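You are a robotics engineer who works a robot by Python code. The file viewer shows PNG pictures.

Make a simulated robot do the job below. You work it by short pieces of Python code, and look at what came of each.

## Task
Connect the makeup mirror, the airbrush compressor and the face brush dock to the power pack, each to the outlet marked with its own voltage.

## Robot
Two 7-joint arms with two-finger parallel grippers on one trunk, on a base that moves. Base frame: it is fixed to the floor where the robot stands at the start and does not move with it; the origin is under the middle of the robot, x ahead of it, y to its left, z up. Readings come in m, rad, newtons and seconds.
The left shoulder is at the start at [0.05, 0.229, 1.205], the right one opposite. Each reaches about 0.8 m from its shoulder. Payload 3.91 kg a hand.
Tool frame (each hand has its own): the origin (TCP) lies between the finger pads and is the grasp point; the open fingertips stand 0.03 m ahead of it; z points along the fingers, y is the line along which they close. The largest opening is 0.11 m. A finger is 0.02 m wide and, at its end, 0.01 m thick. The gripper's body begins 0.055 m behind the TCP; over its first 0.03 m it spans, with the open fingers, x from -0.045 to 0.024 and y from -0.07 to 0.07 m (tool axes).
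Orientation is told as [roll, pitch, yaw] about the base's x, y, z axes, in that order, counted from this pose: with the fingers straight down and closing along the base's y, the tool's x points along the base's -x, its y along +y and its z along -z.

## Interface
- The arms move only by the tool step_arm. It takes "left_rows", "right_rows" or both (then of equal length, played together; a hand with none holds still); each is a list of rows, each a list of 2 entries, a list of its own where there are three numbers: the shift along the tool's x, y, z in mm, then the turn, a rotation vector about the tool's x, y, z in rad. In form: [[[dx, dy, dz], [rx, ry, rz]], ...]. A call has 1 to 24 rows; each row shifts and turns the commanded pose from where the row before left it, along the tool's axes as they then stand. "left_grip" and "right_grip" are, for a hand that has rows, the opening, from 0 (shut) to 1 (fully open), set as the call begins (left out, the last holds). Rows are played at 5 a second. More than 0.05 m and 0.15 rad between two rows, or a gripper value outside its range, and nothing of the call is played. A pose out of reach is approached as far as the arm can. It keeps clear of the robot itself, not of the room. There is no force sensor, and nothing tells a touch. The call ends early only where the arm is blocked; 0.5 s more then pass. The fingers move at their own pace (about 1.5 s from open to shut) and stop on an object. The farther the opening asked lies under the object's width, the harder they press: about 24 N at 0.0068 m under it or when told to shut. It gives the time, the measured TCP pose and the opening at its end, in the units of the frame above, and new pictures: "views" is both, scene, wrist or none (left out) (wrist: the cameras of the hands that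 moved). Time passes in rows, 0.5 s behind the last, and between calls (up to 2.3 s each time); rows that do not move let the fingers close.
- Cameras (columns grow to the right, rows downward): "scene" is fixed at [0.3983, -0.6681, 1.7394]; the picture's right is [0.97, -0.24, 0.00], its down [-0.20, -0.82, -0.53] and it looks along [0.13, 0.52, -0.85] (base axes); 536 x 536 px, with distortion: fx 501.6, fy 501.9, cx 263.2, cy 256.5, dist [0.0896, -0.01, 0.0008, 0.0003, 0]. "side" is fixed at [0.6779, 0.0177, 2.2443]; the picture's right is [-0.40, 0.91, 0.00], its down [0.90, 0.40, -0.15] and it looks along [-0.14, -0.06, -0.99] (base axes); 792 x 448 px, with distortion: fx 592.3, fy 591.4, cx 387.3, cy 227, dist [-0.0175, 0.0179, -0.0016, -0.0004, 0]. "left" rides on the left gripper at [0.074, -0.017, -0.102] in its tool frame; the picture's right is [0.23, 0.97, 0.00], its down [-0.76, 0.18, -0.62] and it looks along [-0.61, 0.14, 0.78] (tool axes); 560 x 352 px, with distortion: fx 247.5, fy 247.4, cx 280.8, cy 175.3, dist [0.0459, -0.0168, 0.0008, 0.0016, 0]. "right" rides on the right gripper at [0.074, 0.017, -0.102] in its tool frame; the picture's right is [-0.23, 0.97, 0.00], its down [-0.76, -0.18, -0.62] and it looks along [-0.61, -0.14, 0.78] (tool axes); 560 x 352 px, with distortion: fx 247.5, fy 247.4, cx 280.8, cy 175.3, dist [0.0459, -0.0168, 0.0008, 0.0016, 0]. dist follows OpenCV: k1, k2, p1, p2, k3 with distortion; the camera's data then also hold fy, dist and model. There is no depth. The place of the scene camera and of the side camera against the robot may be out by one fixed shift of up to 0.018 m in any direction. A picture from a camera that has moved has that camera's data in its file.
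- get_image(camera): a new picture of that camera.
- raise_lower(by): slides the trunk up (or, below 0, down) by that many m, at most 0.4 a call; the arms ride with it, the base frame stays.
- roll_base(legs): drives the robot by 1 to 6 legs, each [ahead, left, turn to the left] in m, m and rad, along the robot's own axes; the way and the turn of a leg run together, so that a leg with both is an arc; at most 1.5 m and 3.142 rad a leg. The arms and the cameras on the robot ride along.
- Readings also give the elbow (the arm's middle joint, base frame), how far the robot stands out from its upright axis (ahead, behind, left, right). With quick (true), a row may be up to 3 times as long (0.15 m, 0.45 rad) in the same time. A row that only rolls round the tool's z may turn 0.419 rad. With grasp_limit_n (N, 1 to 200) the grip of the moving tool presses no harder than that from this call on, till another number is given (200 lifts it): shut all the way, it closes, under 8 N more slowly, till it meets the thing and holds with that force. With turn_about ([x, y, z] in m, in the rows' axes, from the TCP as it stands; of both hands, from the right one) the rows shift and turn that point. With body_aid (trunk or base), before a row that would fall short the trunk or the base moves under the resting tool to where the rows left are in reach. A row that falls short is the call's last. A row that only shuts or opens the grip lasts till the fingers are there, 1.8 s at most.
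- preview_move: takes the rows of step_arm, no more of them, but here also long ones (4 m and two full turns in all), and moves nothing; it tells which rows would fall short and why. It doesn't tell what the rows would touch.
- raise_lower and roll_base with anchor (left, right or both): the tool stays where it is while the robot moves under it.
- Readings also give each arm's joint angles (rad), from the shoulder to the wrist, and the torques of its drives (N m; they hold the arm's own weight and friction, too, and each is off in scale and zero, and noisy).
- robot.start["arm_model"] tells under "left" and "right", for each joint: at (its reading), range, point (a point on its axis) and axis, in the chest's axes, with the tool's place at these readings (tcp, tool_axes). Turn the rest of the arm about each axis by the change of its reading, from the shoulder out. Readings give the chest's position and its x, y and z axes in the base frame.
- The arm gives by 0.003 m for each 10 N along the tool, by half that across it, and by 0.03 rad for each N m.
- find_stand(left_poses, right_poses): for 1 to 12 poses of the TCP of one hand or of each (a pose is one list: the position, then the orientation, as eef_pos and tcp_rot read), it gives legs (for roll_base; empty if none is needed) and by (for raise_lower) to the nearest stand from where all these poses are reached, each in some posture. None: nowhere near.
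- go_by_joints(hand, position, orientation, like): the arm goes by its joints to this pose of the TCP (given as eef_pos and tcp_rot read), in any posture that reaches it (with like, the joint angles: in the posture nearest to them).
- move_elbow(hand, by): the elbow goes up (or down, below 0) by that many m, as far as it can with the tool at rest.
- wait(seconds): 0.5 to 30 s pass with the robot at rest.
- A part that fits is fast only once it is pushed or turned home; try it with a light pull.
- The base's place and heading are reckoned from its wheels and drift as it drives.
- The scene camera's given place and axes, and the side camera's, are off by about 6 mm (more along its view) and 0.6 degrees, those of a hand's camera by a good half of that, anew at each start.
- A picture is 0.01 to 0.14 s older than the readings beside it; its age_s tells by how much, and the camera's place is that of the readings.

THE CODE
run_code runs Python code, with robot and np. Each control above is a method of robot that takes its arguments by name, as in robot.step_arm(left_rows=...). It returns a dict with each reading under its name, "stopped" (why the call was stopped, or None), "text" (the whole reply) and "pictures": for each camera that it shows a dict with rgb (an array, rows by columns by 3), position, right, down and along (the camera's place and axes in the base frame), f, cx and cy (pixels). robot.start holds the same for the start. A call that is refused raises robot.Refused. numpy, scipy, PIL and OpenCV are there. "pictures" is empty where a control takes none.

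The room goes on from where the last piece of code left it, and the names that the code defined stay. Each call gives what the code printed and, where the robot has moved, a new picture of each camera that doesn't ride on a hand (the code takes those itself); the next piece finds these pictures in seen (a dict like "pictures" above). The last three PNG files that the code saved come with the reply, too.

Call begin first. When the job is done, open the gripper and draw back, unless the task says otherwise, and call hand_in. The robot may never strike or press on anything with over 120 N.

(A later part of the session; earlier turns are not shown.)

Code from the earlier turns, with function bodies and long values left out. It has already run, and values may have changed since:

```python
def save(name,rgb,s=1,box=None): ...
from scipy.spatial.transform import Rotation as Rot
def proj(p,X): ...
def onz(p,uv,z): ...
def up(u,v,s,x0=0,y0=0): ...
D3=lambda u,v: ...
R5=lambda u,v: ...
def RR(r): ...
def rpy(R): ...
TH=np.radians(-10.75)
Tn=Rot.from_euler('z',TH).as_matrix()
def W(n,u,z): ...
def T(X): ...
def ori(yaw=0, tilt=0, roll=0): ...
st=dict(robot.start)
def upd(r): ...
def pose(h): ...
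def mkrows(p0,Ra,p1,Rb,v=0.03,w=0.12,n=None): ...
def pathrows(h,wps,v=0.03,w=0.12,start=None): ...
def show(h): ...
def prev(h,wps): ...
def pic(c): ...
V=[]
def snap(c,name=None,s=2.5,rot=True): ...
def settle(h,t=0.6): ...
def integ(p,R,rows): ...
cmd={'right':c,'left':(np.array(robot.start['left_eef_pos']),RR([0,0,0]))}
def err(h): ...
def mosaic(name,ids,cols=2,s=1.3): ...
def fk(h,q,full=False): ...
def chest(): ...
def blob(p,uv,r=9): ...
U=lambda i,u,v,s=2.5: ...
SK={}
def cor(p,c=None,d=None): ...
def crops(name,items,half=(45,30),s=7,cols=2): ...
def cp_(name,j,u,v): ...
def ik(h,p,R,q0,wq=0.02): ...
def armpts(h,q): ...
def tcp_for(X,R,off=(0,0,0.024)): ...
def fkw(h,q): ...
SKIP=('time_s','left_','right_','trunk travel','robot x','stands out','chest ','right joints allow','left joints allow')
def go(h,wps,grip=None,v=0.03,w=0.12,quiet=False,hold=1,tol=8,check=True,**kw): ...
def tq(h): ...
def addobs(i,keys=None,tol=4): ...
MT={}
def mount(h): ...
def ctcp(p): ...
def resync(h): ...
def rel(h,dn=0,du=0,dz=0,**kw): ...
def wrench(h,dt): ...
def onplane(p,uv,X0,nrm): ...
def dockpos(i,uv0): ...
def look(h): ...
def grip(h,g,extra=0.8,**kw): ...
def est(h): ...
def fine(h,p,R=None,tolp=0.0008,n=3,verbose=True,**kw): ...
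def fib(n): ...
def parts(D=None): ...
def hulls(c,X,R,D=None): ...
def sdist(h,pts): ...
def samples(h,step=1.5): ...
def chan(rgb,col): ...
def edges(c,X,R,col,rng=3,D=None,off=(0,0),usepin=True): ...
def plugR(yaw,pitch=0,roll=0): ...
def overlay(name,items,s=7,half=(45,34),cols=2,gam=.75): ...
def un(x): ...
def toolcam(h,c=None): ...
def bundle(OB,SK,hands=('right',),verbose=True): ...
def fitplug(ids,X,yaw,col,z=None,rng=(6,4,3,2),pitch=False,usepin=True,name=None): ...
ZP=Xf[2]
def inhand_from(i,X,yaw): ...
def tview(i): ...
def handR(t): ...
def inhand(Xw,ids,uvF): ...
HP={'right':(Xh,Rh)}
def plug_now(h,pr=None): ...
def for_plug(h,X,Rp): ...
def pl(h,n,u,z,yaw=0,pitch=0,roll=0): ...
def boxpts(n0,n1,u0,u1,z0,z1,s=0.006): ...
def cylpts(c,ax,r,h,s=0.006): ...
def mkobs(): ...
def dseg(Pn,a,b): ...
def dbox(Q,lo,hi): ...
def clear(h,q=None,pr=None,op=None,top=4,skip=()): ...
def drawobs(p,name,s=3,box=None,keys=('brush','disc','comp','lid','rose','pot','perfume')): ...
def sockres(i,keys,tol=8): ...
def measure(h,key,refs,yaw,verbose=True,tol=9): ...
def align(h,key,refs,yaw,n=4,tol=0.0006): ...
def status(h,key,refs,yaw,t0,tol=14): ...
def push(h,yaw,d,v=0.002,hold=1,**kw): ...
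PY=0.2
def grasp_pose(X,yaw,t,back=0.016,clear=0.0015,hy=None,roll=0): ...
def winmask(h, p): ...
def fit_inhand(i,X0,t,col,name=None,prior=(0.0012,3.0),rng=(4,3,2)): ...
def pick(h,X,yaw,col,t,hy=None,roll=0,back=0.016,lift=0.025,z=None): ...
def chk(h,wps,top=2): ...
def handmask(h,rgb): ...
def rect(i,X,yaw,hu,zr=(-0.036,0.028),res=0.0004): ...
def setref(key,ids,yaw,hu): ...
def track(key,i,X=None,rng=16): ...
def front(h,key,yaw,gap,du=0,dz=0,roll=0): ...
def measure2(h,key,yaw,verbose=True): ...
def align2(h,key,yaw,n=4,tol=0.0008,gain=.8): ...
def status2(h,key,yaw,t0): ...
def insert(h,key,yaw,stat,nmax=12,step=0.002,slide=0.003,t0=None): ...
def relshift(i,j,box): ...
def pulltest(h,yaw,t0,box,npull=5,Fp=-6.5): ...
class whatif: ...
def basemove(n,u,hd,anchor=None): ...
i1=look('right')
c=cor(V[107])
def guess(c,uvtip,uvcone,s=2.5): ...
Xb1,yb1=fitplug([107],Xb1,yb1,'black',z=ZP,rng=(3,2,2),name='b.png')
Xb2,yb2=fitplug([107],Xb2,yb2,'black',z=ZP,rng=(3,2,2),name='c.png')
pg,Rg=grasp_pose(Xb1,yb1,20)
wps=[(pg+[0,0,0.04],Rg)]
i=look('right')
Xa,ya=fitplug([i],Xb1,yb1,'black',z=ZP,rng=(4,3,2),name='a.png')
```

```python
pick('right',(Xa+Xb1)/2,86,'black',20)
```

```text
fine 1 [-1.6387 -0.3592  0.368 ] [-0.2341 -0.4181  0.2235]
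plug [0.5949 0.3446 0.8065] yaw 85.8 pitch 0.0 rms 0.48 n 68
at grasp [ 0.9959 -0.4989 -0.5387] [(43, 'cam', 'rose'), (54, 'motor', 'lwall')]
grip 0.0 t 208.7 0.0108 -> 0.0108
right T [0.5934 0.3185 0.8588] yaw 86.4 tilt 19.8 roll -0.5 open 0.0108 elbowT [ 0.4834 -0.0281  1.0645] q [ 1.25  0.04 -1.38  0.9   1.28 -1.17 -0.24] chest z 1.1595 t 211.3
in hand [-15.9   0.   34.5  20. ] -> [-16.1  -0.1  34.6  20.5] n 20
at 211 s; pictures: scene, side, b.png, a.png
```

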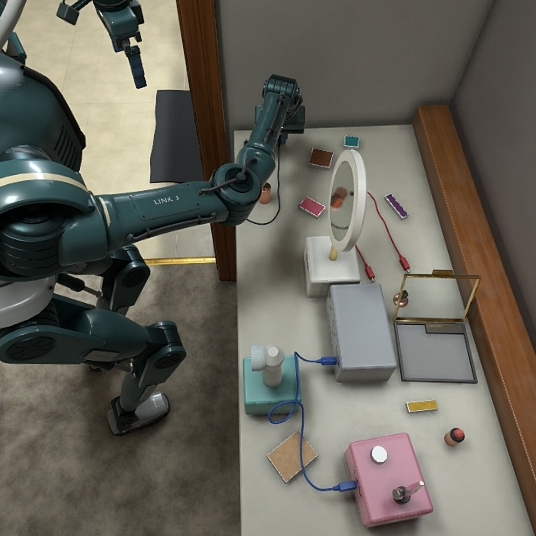

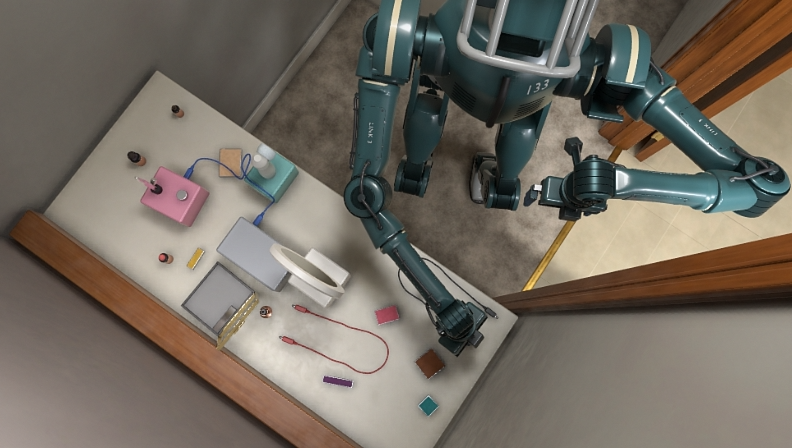

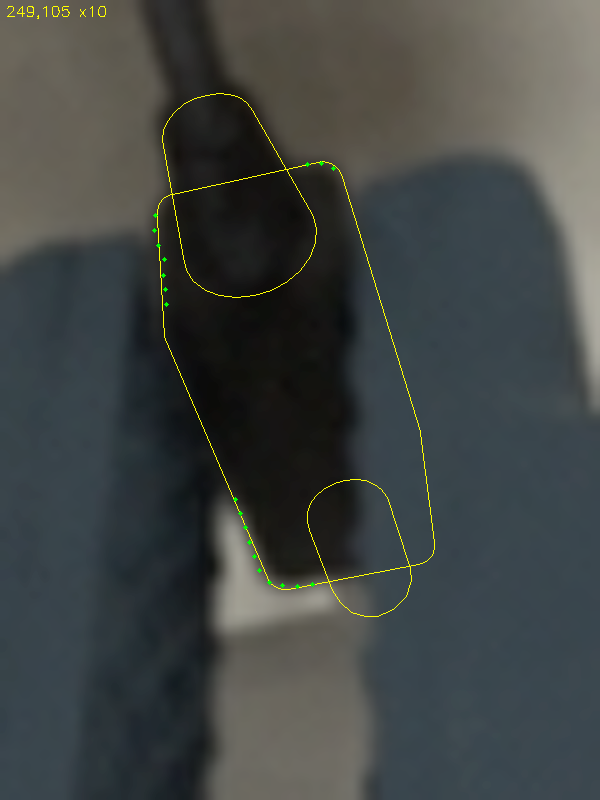

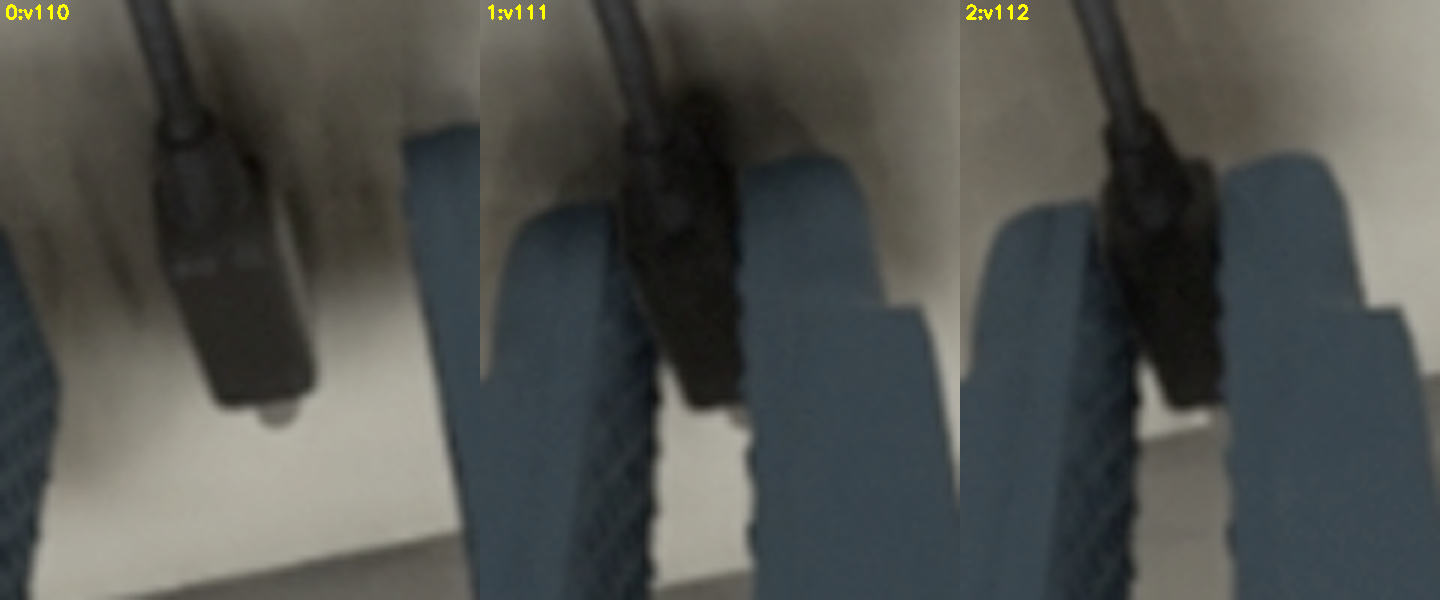

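```python
wps=[pl('right',0.595,0.31,0.89,86),pl('right',0.585,0.18,0.905,86)];chk('right',wps)
go('right',wps,v=0.02,hold=1)
upd(robot.move_elbow(hand='right',by=0.06));show('right')
wps=[pl('right',0.575,0.05,0.89,72),pl('right',0.58,-0.05,0.885,40)];chk('right',wps)
go('right',wps,v=0.02,hold=2);print(clear('right'))
save('a.png',pic('side')['rgb'],4,(270,160,540,380));save('b.png',pic('right')['rgb'],2)
```

```text
[0.593 0.283 0.917] ikerr 0.000 [(65, 'fore', 'disc'), (72, 'motor', 'lwall')] [ 1.3  0.2 -1.3  1.2  1.3 -1.3 -0.1]
[0.583 0.153 0.932] ikerr 0.000 [(43, 'fore', 'disc'), (45, 'body', 'disc')] [ 1.3  0.6 -1.3  1.7  1.4 -1.3 -0.1]
right T [0.581  0.1527 0.9317] yaw 86.1 tilt 20.4 roll -0.3 open 0.0108 elbowT [ 0.516  -0.2067  1.0793] q [ 1.23  0.63 -1.27  1.69  1.33 -1.34 -0.06] chest z 1.1595 t 214.2
right T [0.5807 0.1527 0.932 ] yaw 86.0 tilt 20.6 roll -0.3 open 0.0108 elbowT [ 0.5311 -0.2086  1.1385] q [ 1.52  0.66 -1.64  1.69  1.52 -1.12 -0.02] chest z 1.1529 t 215.3
[0.567 0.024 0.917] ikerr 0.000 [(33, 'body', 'disc'), (34, 'body', 'disc')] [ 1.5  1.1 -1.7  2.1  1.4 -1.1  0.2]
[ 0.559 -0.067  0.912] ikerr 0.000 [(37, 'body', 'disc'), (42, 'carr', 'disc')] [ 1.5  1.4 -1.7  2.3  1.2 -1.1  0.7]
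right T [ 0.5584 -0.0664  0.9117] yaw 39.9 tilt 20.3 roll -0.2 open 0.0108 elbowT [ 0.4265 -0.3946  1.1425] q [ 1.44  1.35 -1.67  2.25  1.16 -1.14  0.74] chest z 1.1533 t 218.2
[(44, 'fing', 'mirbase'), (57, 'motor', 'disc'), (62, 'body', 'disc'), (70, 'carr', 'disc')]
at 218 s; pictures: scene, side, a.png, b.png
```

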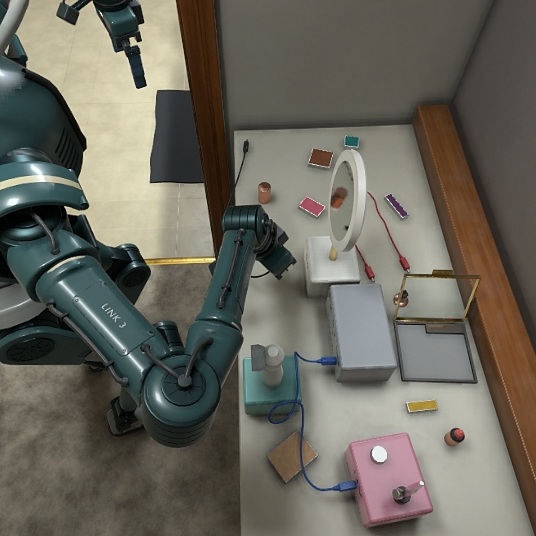

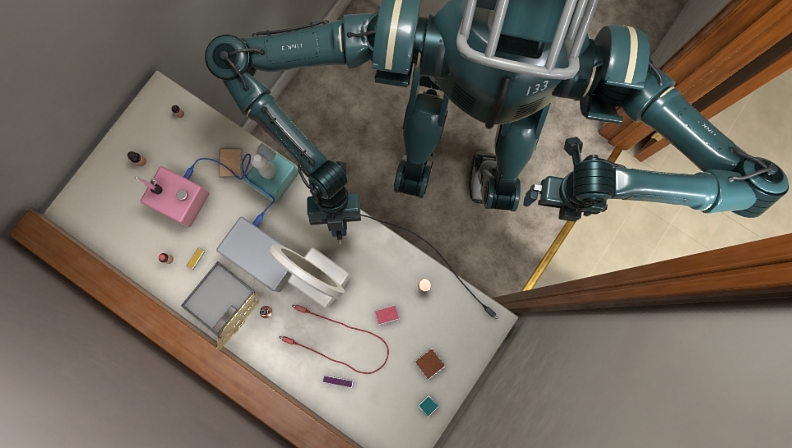

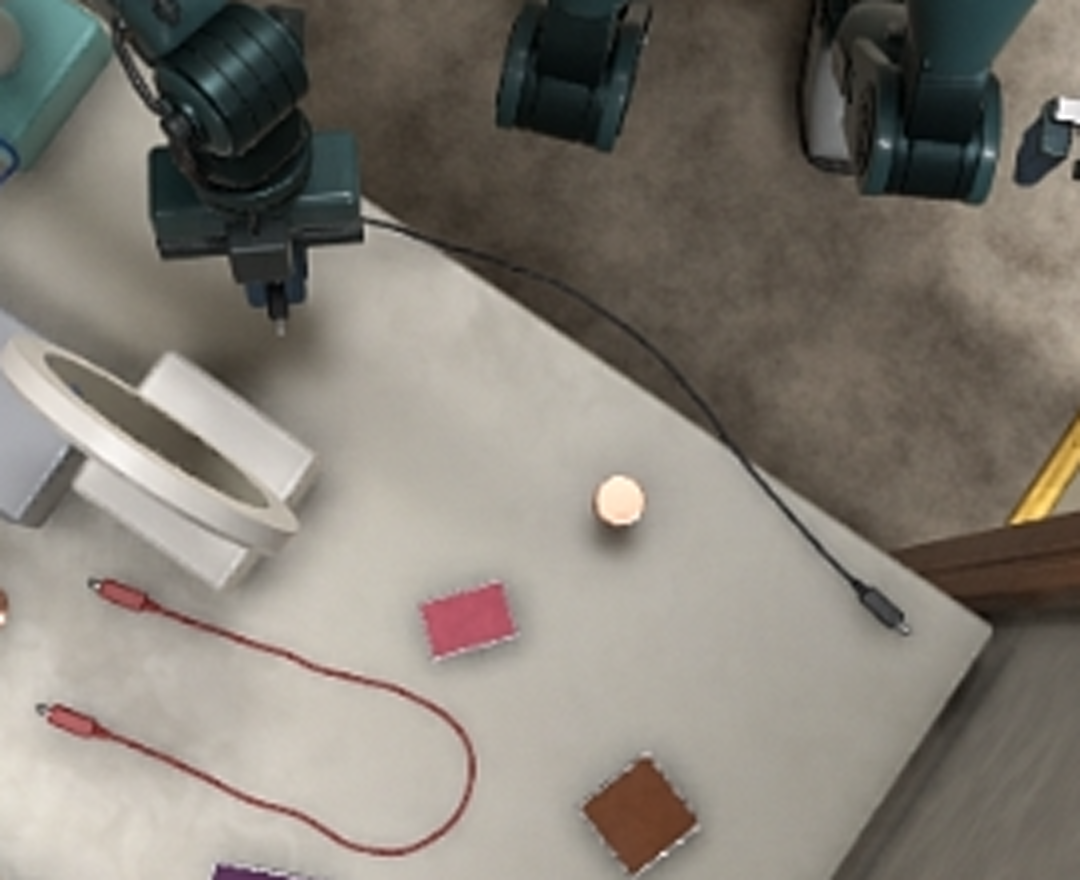

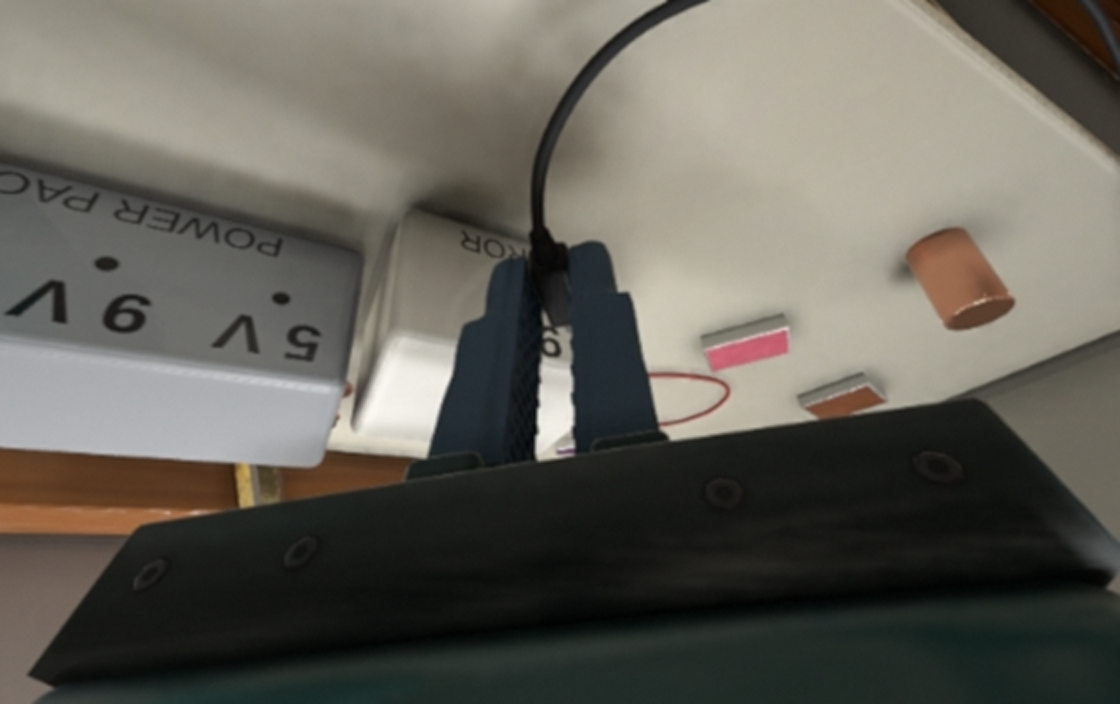

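```python
wps=[pl('right',0.595,-0.085,0.88,10),pl('right',0.615,-0.125,0.87,0)];chk('right',wps+[front('right','p9',0,0.02),front('right','p9',0,0.0),front('right','p9',0,0.0,roll=-6)],top=3)
go('right',wps,v=0.015,hold=3);i1=look('right');sockres(i1,['p5','p9','mir'],tol=10);print(clear('right'))
save('a.png',pic('side')['rgb'],4,(270,160,540,380));save('b.png',V[i1]['rgb'],2)
```

```text
[ 0.568 -0.09   0.907] ikerr 0.000 [(39, 'fing', 'mirbase'), (41, 'fing', 'mirbase'), (56, 'motor', 'disc')] [ 1.4  1.3 -1.7  2.3  1.  -1.3  1.3]
[ 0.588 -0.125  0.897] ikerr 0.000 [(24, 'fing', 'mirbase'), (32, 'fing', 'mirbase'), (46, 'motor', 'disc')] [ 1.4  1.4 -1.7  2.2  1.  -1.3  1.4]
[ 0.618 -0.191  0.87 ] ikerr 0.000 [(18, 'body', 'brush'), (26, 'fing', 'dock'), (38, 'fing', 'mirbase')] [ 1.4  1.5 -1.7  2.1  1.  -1.1  1.2]
[ 0.638 -0.191  0.87 ] ikerr 0.000 [(8, 'fing', 'pack'), (26, 'body', 'brush')] [ 1.4  1.5 -1.7  2.   1.1 -1.1  1.1]
[ 0.638 -0.189  0.87 ] ikerr 0.000 [(7, 'fing', 'pack'), (33, 'fore', 'brush')] [ 1.4  1.4 -1.7  2.   1.  -1.2  1.2]
right T [ 0.5876 -0.125   0.8967] yaw -0.1 tilt 20.3 roll -0.2 open 0.0108 elbowT [ 0.4175 -0.3999  1.1372] q [ 1.36  1.38 -1.64  2.2   1.02 -1.3   1.37] chest z 1.1533 t 220.5
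p5 not found [280.0375 165.5255]
p9 not found [221.2305 176.6506]
mir px [402.5525 112.7271] res [ 1.8 -0.6] d on z [-0.2  1.1  0. ] d on face [-0.   1.2 -0.2] dia 8.9
[(24, 'fing', 'mirbase'), (45, 'motor', 'disc'), (57, 'fing', 'pack'), (66, 'body', 'disc')]
at 221 s; pictures: scene, side, a.png, b.png
```

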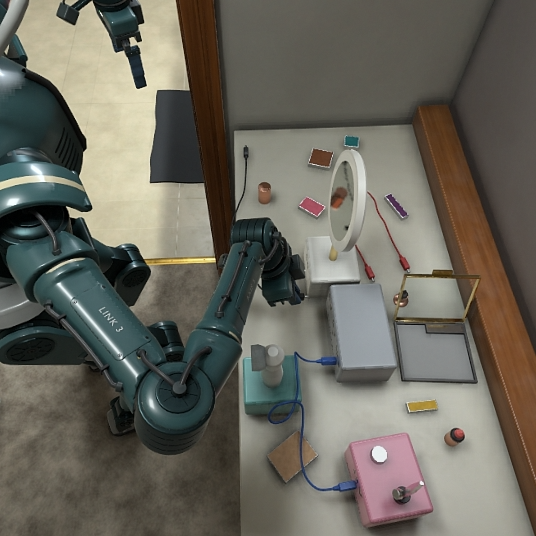

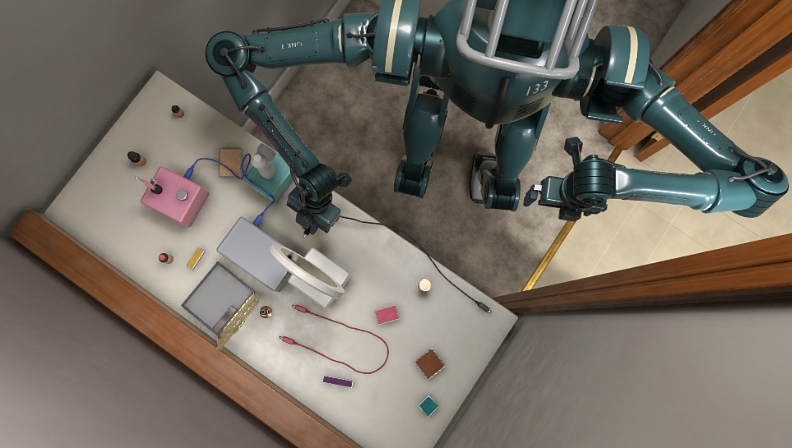

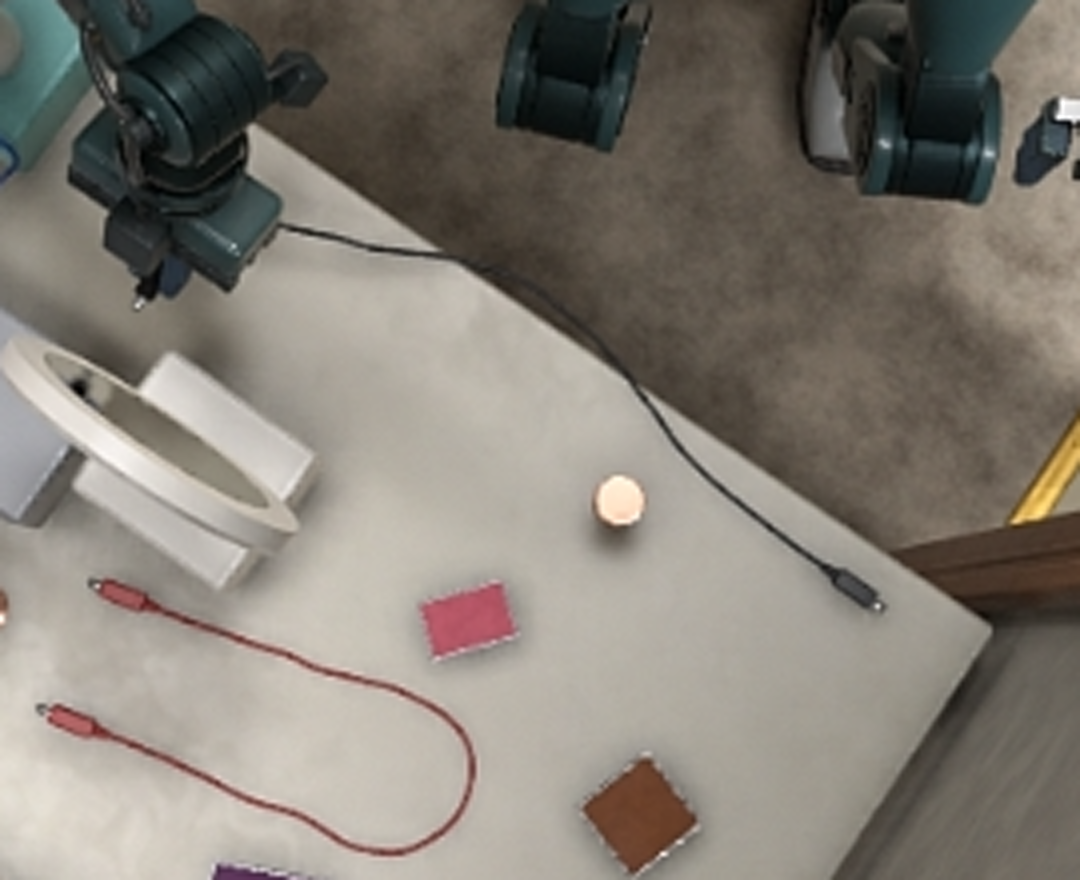

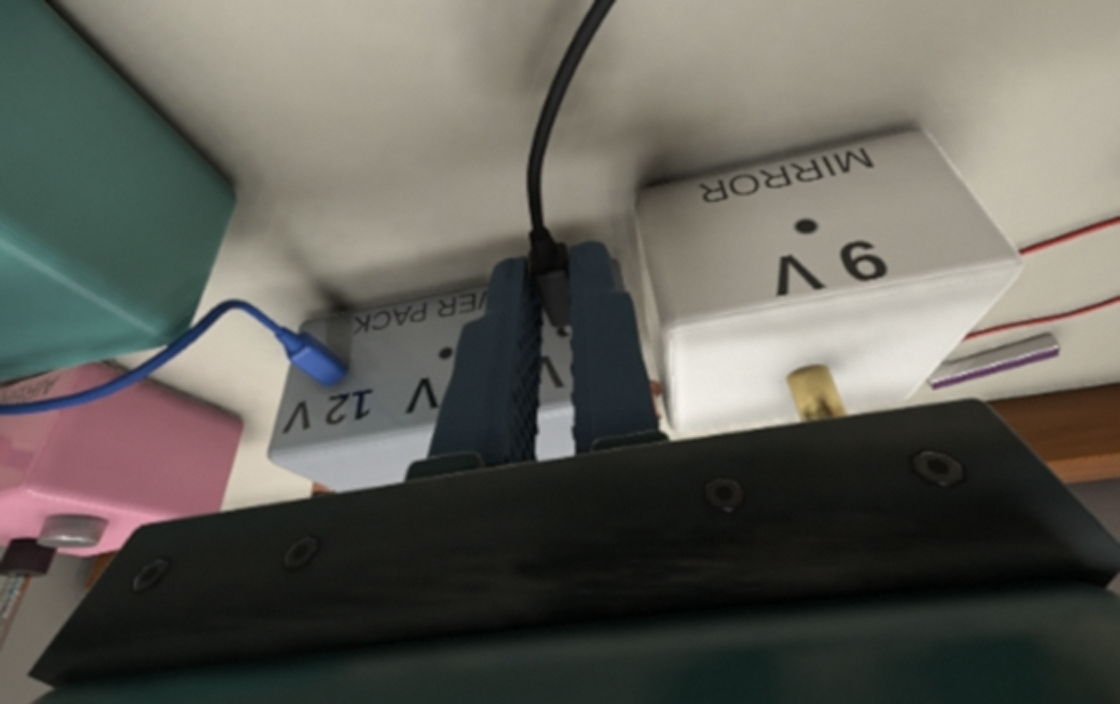

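```python
i_m1=len(V)-1
go('right',[front('right','p9',PY,0.03,du=0.02,dz=0.008,roll=-6)],v=0.012,hold=3);i=look('right');sockres(i,['p5','p9','mir'])
go('right',[front('right','p9',PY,0.016,roll=-6)],v=0.008,hold=3);i=look('right');sockres(i,['p5']);print(clear('right'))
align('right','p9',['p5'],PY,n=3,tol=0.0008);save('a.png',V[-1]['rgb'],2.5)
overlay('b.png',[(tview(len(V)-1),*HP['right'],proj(cor(V[-1]),SK['p9']))],s=10,half=(30,40))
save('c.png',pic('side')['rgb'],4,(270,160,540,380))
```

```text
right T [ 0.6084 -0.1702  0.8793] yaw 2.2 tilt 20.1 roll -6.4 open 0.0108 elbowT [ 0.4099 -0.4081  1.1357] q [ 1.32  1.42 -1.65  2.11  0.98 -1.28  1.24] chest z 1.1533 t 222.5
p5 px [341.6415 162.6932] res [2.1 0.3] d on z [0.6 1.5 0. ] d on face [-0.   1.5  0.4] dia 8.0
p9 not found [267.2808 169.5535]
mir not found [523.7562 107.5055]
right T [ 0.6202 -0.1891  0.8695] yaw 2.2 tilt 20.3 roll -6.2 open 0.0108 elbowT [ 0.4023 -0.4134  1.1385] q [ 1.3   1.44 -1.65  2.06  0.99 -1.22  1.18] chest z 1.1533 t 224.0
p5 px [372.9153 161.2212] res [2.5 0.5] d on z [0.9 1.7 0. ] d on face [-0.   1.5  0.6] dia 9.1
[(25, 'fing', 'pack'), (31, 'fing', 'dock'), (32, 'body', 'brush'), (35, 'fore', 'brush')]
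116 refs [[-0.0, 1.5, 0.6]] lat err u,z [ 1.3 -0.9] body gap 18.2 axis yaw -0.2 pitch -0.2
117 refs [[-0.0, 1.0, 0.2]] lat err u,z [0.1 0.7] body gap 17.3 axis yaw -0.2 pitch -0.1
at 225 s; pictures: scene, side, a.png, b.png, c.png
```

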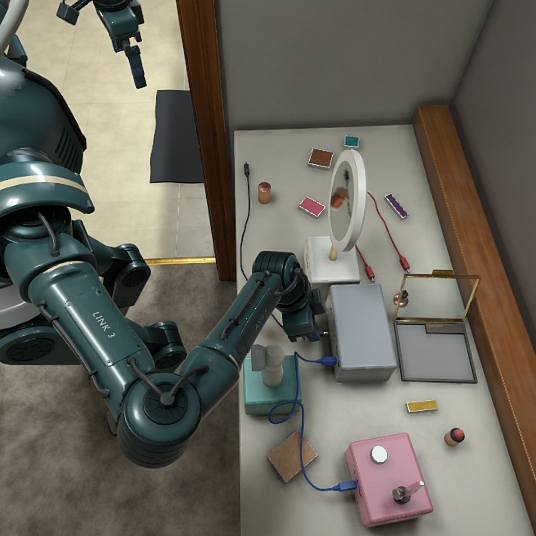

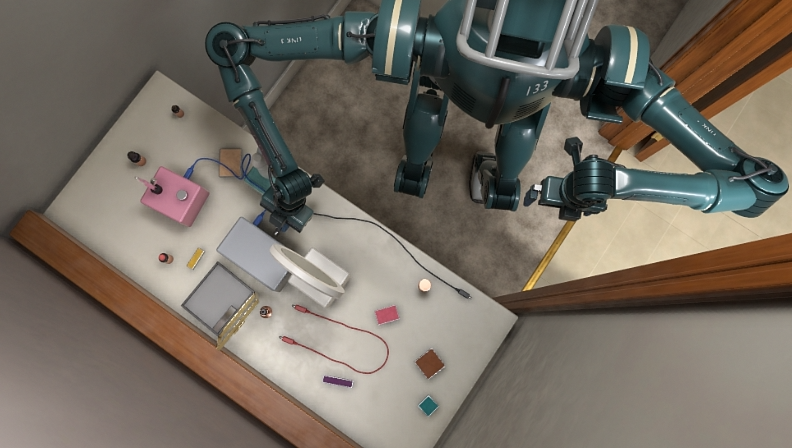

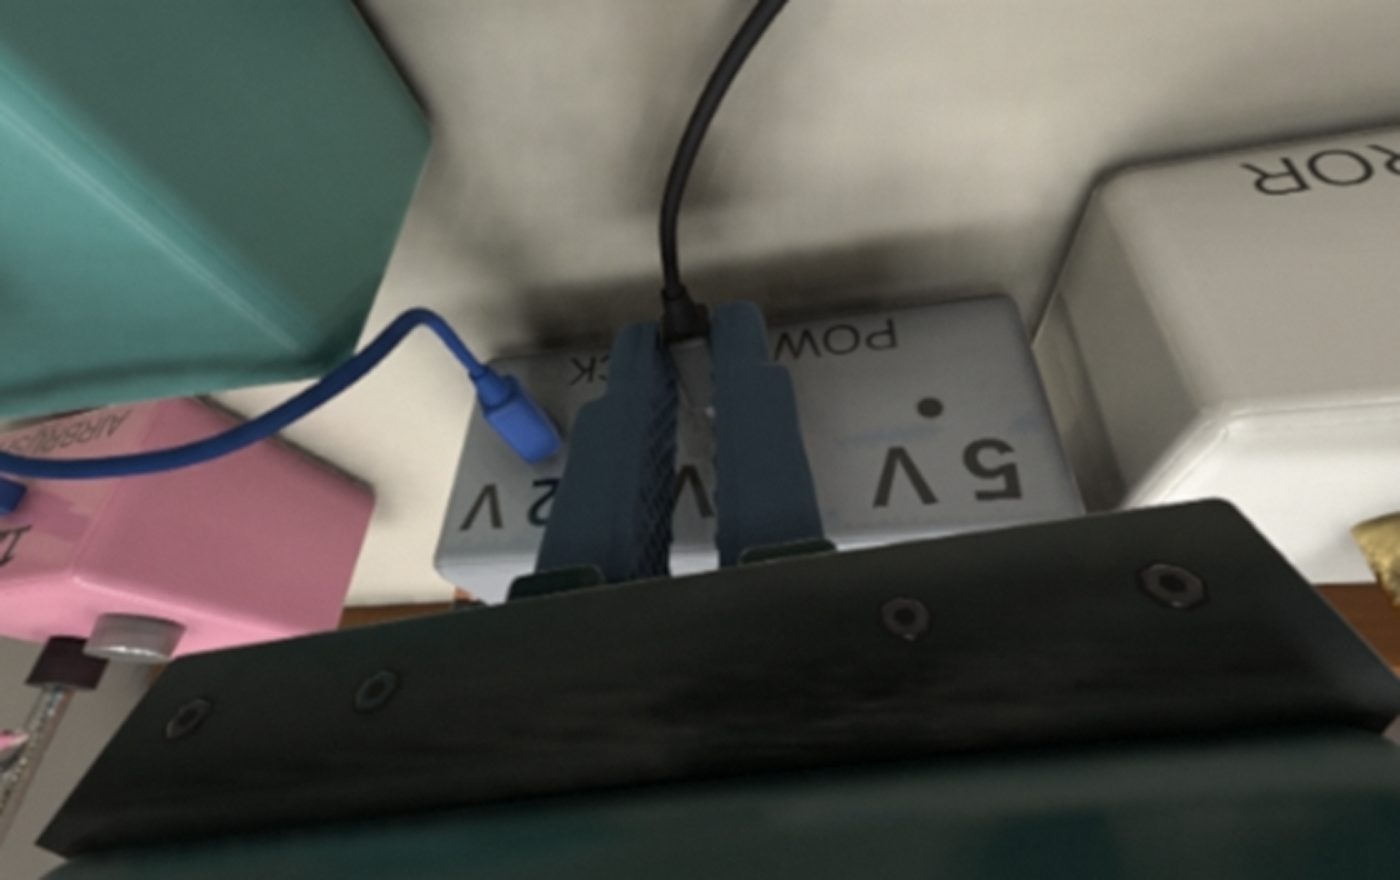

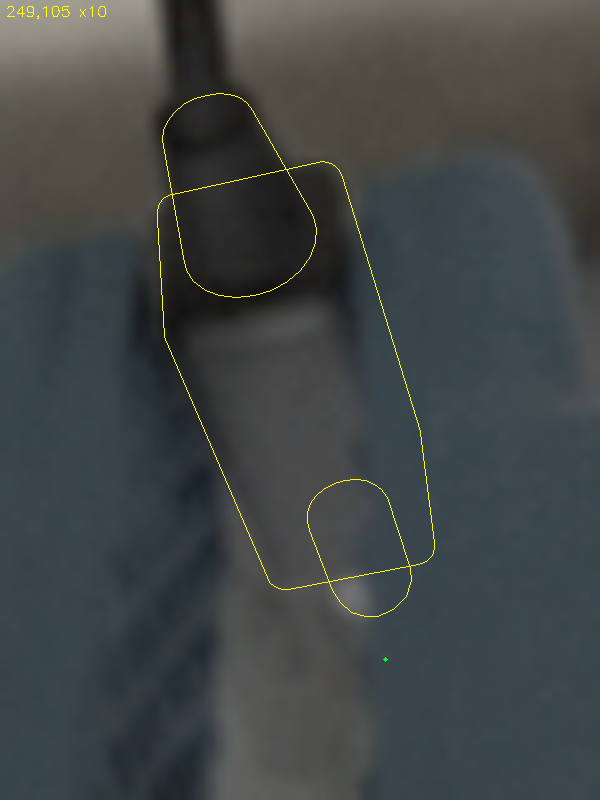

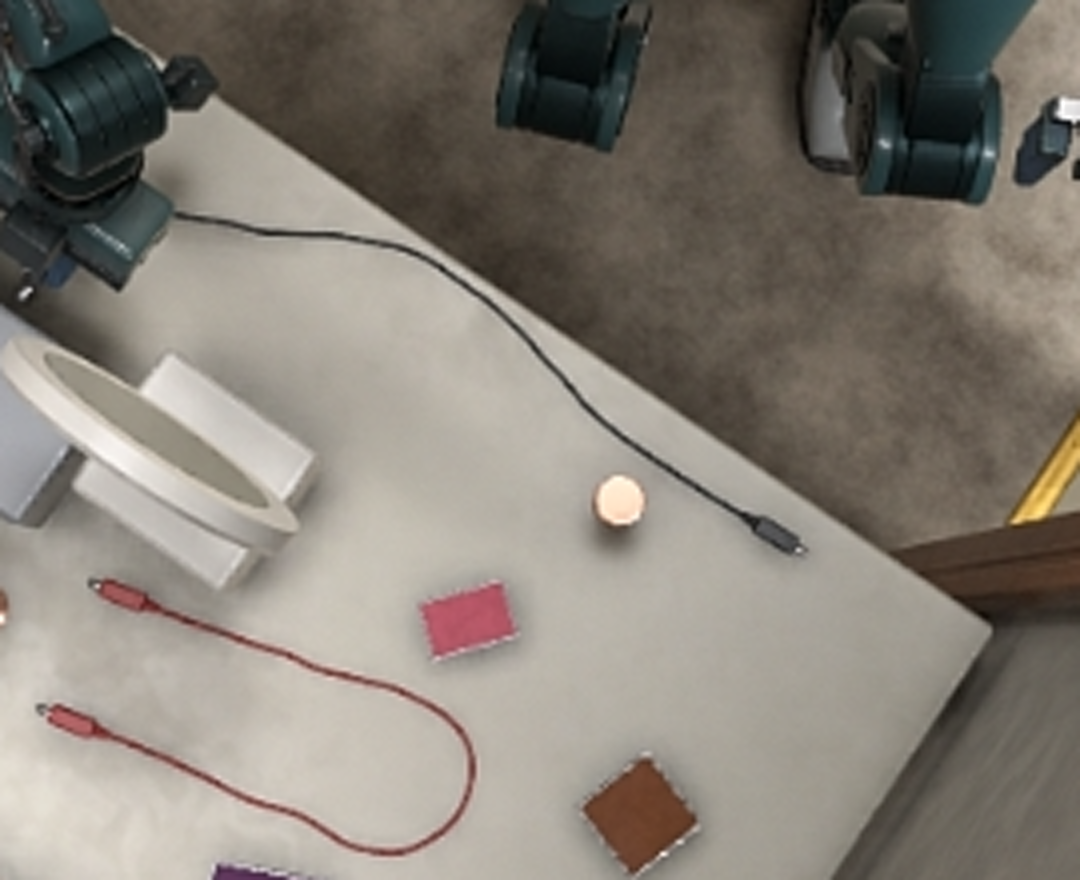

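```python
for k in('p5','p9','p12'):SK[k]=SK[k]+W(0.0005,0.0012,0)
t0,js=insert('right','p9',PY,lambda t0:(lambda e,F,d:(e,F,T(d)))(*status('right','p9',['p5'],PY,t0)),nmax=13,slide=0.0028)
crops('a.png',[(j,(295,155)) for j in js[-6:]],half=(38,35),s=6,cols=3)
bx=(345,165,400,190)
for j in js[-6:]:print(j,relshift(js[-1],j,bx))
save('b.png',pic('scene')['rgb'],8,(290,305,370,375))
```

```text
118 plug n -14.4 box shift [-2.8 -0.3] rel [11.6  0.2  1.4] F [ 0.6  0.1 -0.3] lag [-1.9 -0.4  0.4] [[372.6, 158.8]]
119 plug n -11.6 box shift [-2.  -0.6] rel [9.7 0.5 1.4] F [-0.8  0.1  0.3] lag [-0.9 -1.1 -0.7] [[373.6, 156.9]]
120 plug n -9.6 box shift [-1.8 -0.3] rel [ 7.8 -0.2  1.1] F [ 1.7 -0.4 -0.5] lag [-0.8  0.7  0.8] [[372.5, 155.0]]
121 plug n -9.0 box shift [-0.1  0.4] rel [ 8.9  0.2 -0.2] F [ 1.9 -0.8  1.1] lag [-1.8 -0.9  0. ] [[372.6, 154.3]]
122 plug n -7.7 box shift [-0.1 -0.1] rel [ 7.5  0.1 -0.2] F [ 2.6 -0.9  1.8] lag [-3.6  0.   0.3] [[372.9, 153.0]]
123 plug n -6.0 box shift [-2.2 -0.7] rel [ 3.8 -0.4  1.7] F [ 6.4 -0.9 -2.1] lag [-4.  -0.4  1.4] [[373.0, 152.0]]
124 plug n -5.9 box shift [ 0.6 -1.1] rel [ 6.5  0.3 -0.6] F [ 8.4 -1.5 -0.3] lag [-5.   0.7  0.3] [[373.1, 151.4]]
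125 plug n -3.2 box shift [ 0.9 -1. ] rel [ 4.1 -0.   0.4] F [ 7.  -2.6  0.6] lag [-4.8  0.6  0. ] [[373.3, 150.6]]
126 plug n -1.6 box shift [2.3 0.7] rel [ 3.9 -0.   0.3] F [ 9.6 -2.2 -1.6] lag [-6.  -1.3  0.3] [[373.3, 150.2]]
127 plug n 1.1 box shift [ 6.  -0.3] rel [ 4.9  0.2 -0.7] F [ 8.4 -1.7  1.1] lag [-3.5 -0.4  1. ] [[373.3, 149.9]]
122 [-0.42  3.13  0.95]
123 [-0.29  2.16  0.97]
124 [-0.13  1.63  0.96]
125 [-0.04  0.71  0.98]
126 [-0.11  0.32  0.98]
127 [ 0.01 -0.    1.  ]
at 233 s; pictures: scene, side, a.png, b.png
```

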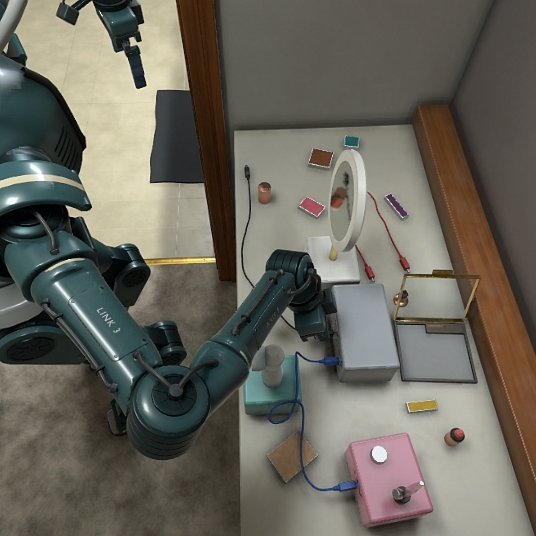

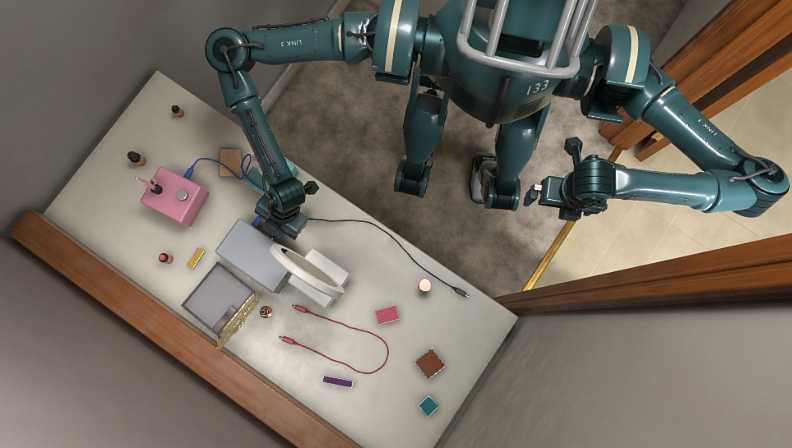

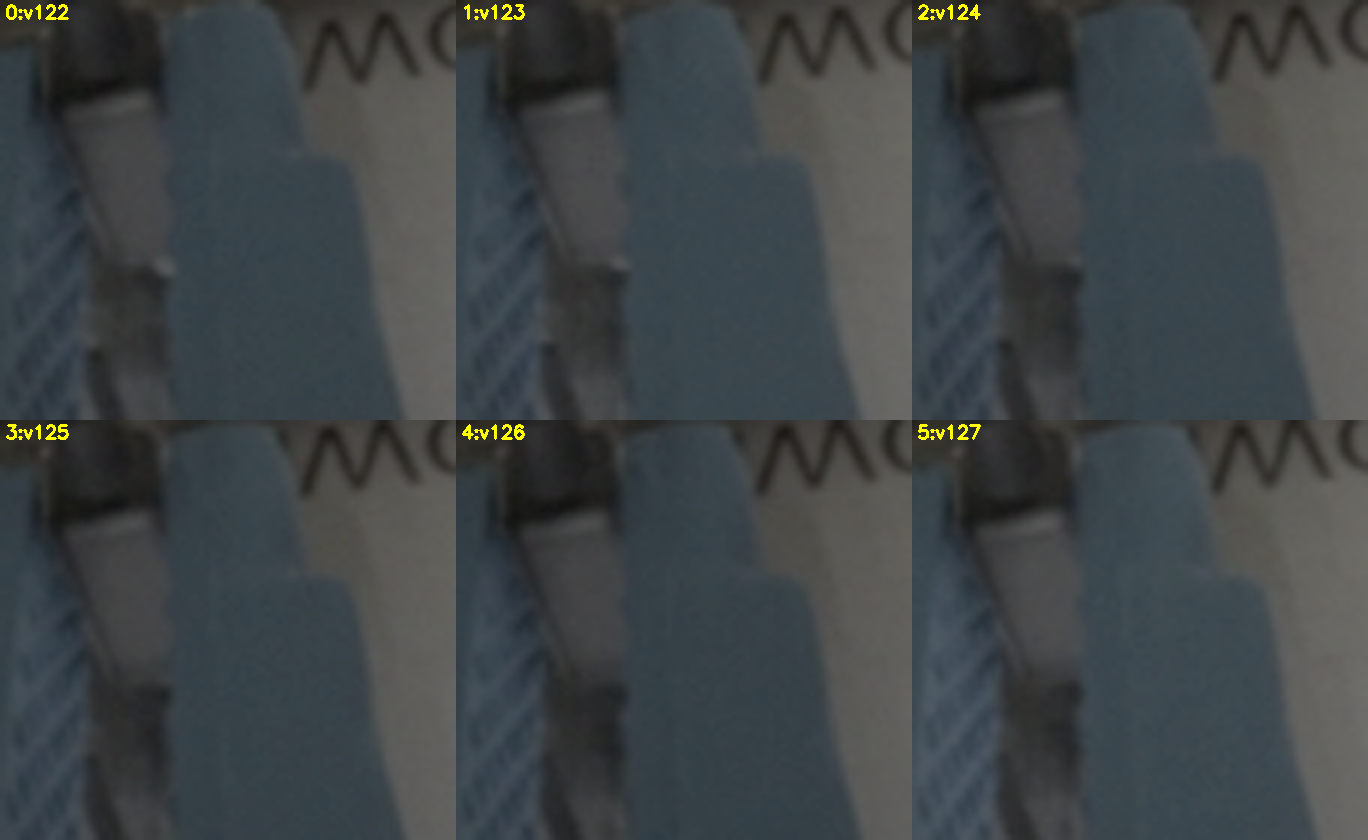

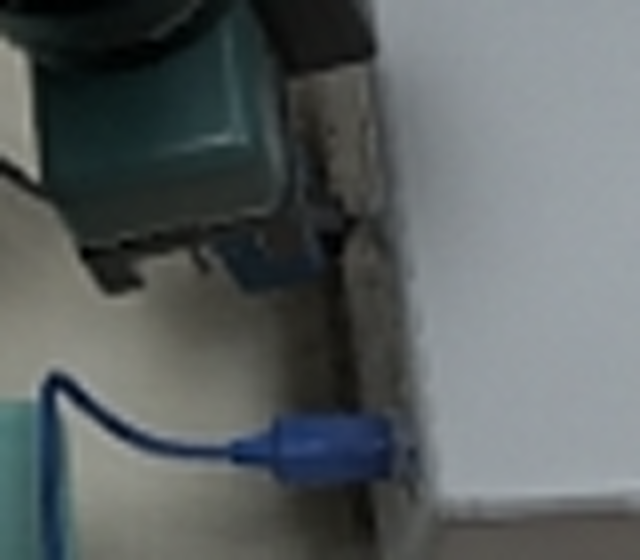

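```python
def rep(h,yaw,t0,j0,bx,tag=''):
    i=look(h);F=plugR(yaw);Fo=F.T@Tn@wrench(h,tq(h)-t0);print(tag,i,'F',np.round(Fo,1),'plug',np.round(F.T@plug_now(h)[0]*1000,1),'lag',np.round(err(h)[0],1),'label shift',relshift(j0,i,bx));return Fo
j0=127
push('right',PY,-0.003,tol=12);rep('right',PY,t0,j0,bx,'ease')
rel('right',dz=-0.003,du=0.0005,quiet=True,tol=12);rep('right',PY,t0,j0,bx,'down')
for k in range(2):
    push('right',PY,0.003,v=0.003,tol=12);rep('right',PY,t0,j0,bx,'push')
crops('a.png',[(j,(295,155)) for j in [127,len(V)-2,len(V)-1]],half=(38,35),s=6,cols=3)
save('b.png',pic('scene')['rgb'],8,(290,305,370,375))
```

```text
ease 128 F [ 0.2 -0.5  3.8] plug [ 666.4 -193.1  842.6] lag [-0.6 -0.5  0.8] label shift [-0.05  0.09  0.99]
down 129 F [ 5.6  1.5 -4.2] plug [ 666.2 -192.3  842.9] lag [-0.9 -0.8  3.5] label shift [-0.09  0.59  0.97]
push 130 F [ 6.9  1.2 -4.1] plug [ 667.7 -192.7  842.3] lag [-2.8 -0.9  3.9] label shift [-0.02 -0.22  0.98]
push 131 F [ 9.6  1.7 -4.5] plug [ 667.9 -192.3  842.8] lag [-5.8 -0.5  3.8] label shift [ 0.17 -2.16  0.96]
at 235 s; pictures: scene, side, a.png, b.png
```

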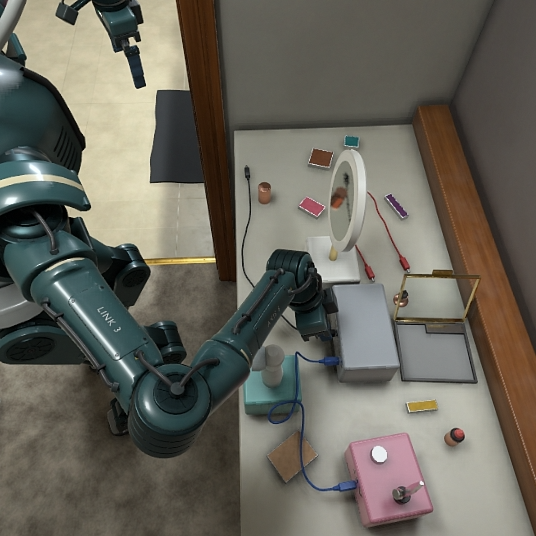

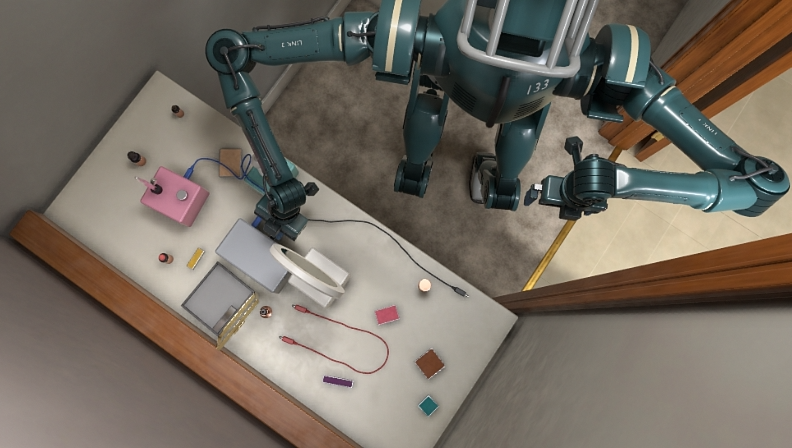

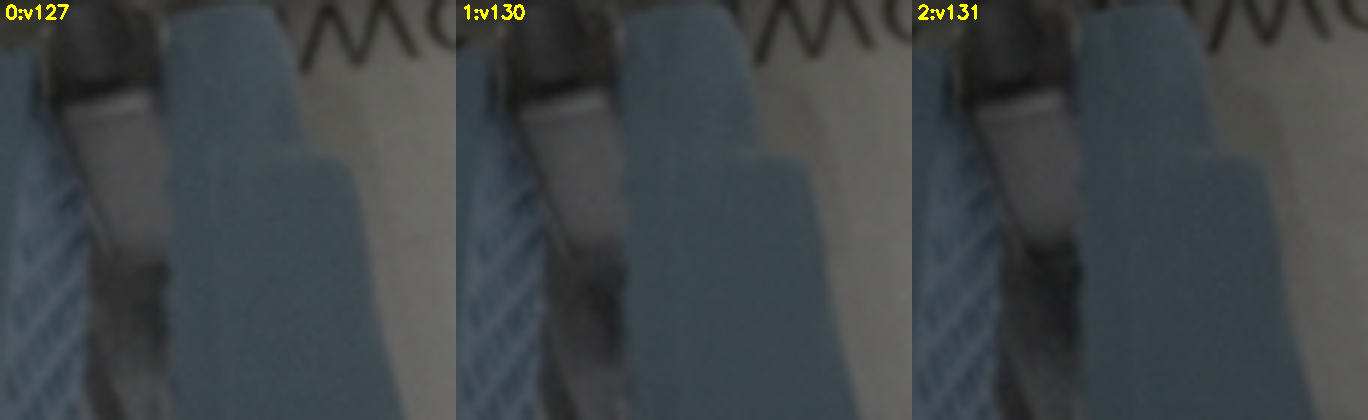

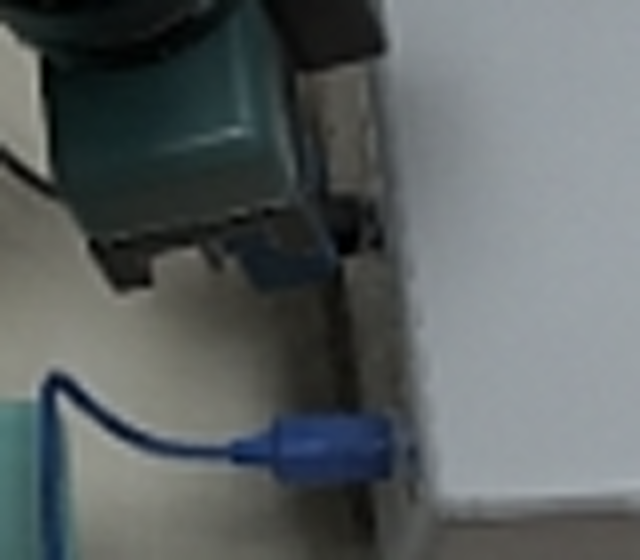

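```python
for k in range(3):
    push('right',PY,0.0015,tol=14);Fo=rep('right',PY,t0,j0,bx,'push')
    if Fo[0]>14: break
crops('a.png',[(j,(295,155)) for j in [131,len(V)-2,len(V)-1]],half=(38,35),s=6,cols=3)
save('b.png',pic('scene')['rgb'],8,(290,305,370,375))
```

```text
push 132 F [15.  -0.3 -6.4] plug [ 668.5 -192.6  842.5] lag [-7.2 -0.6  3.9] label shift [ 0.22 -2.28  0.96]
at 236 s; pictures: scene, side, a.png, b.png
```

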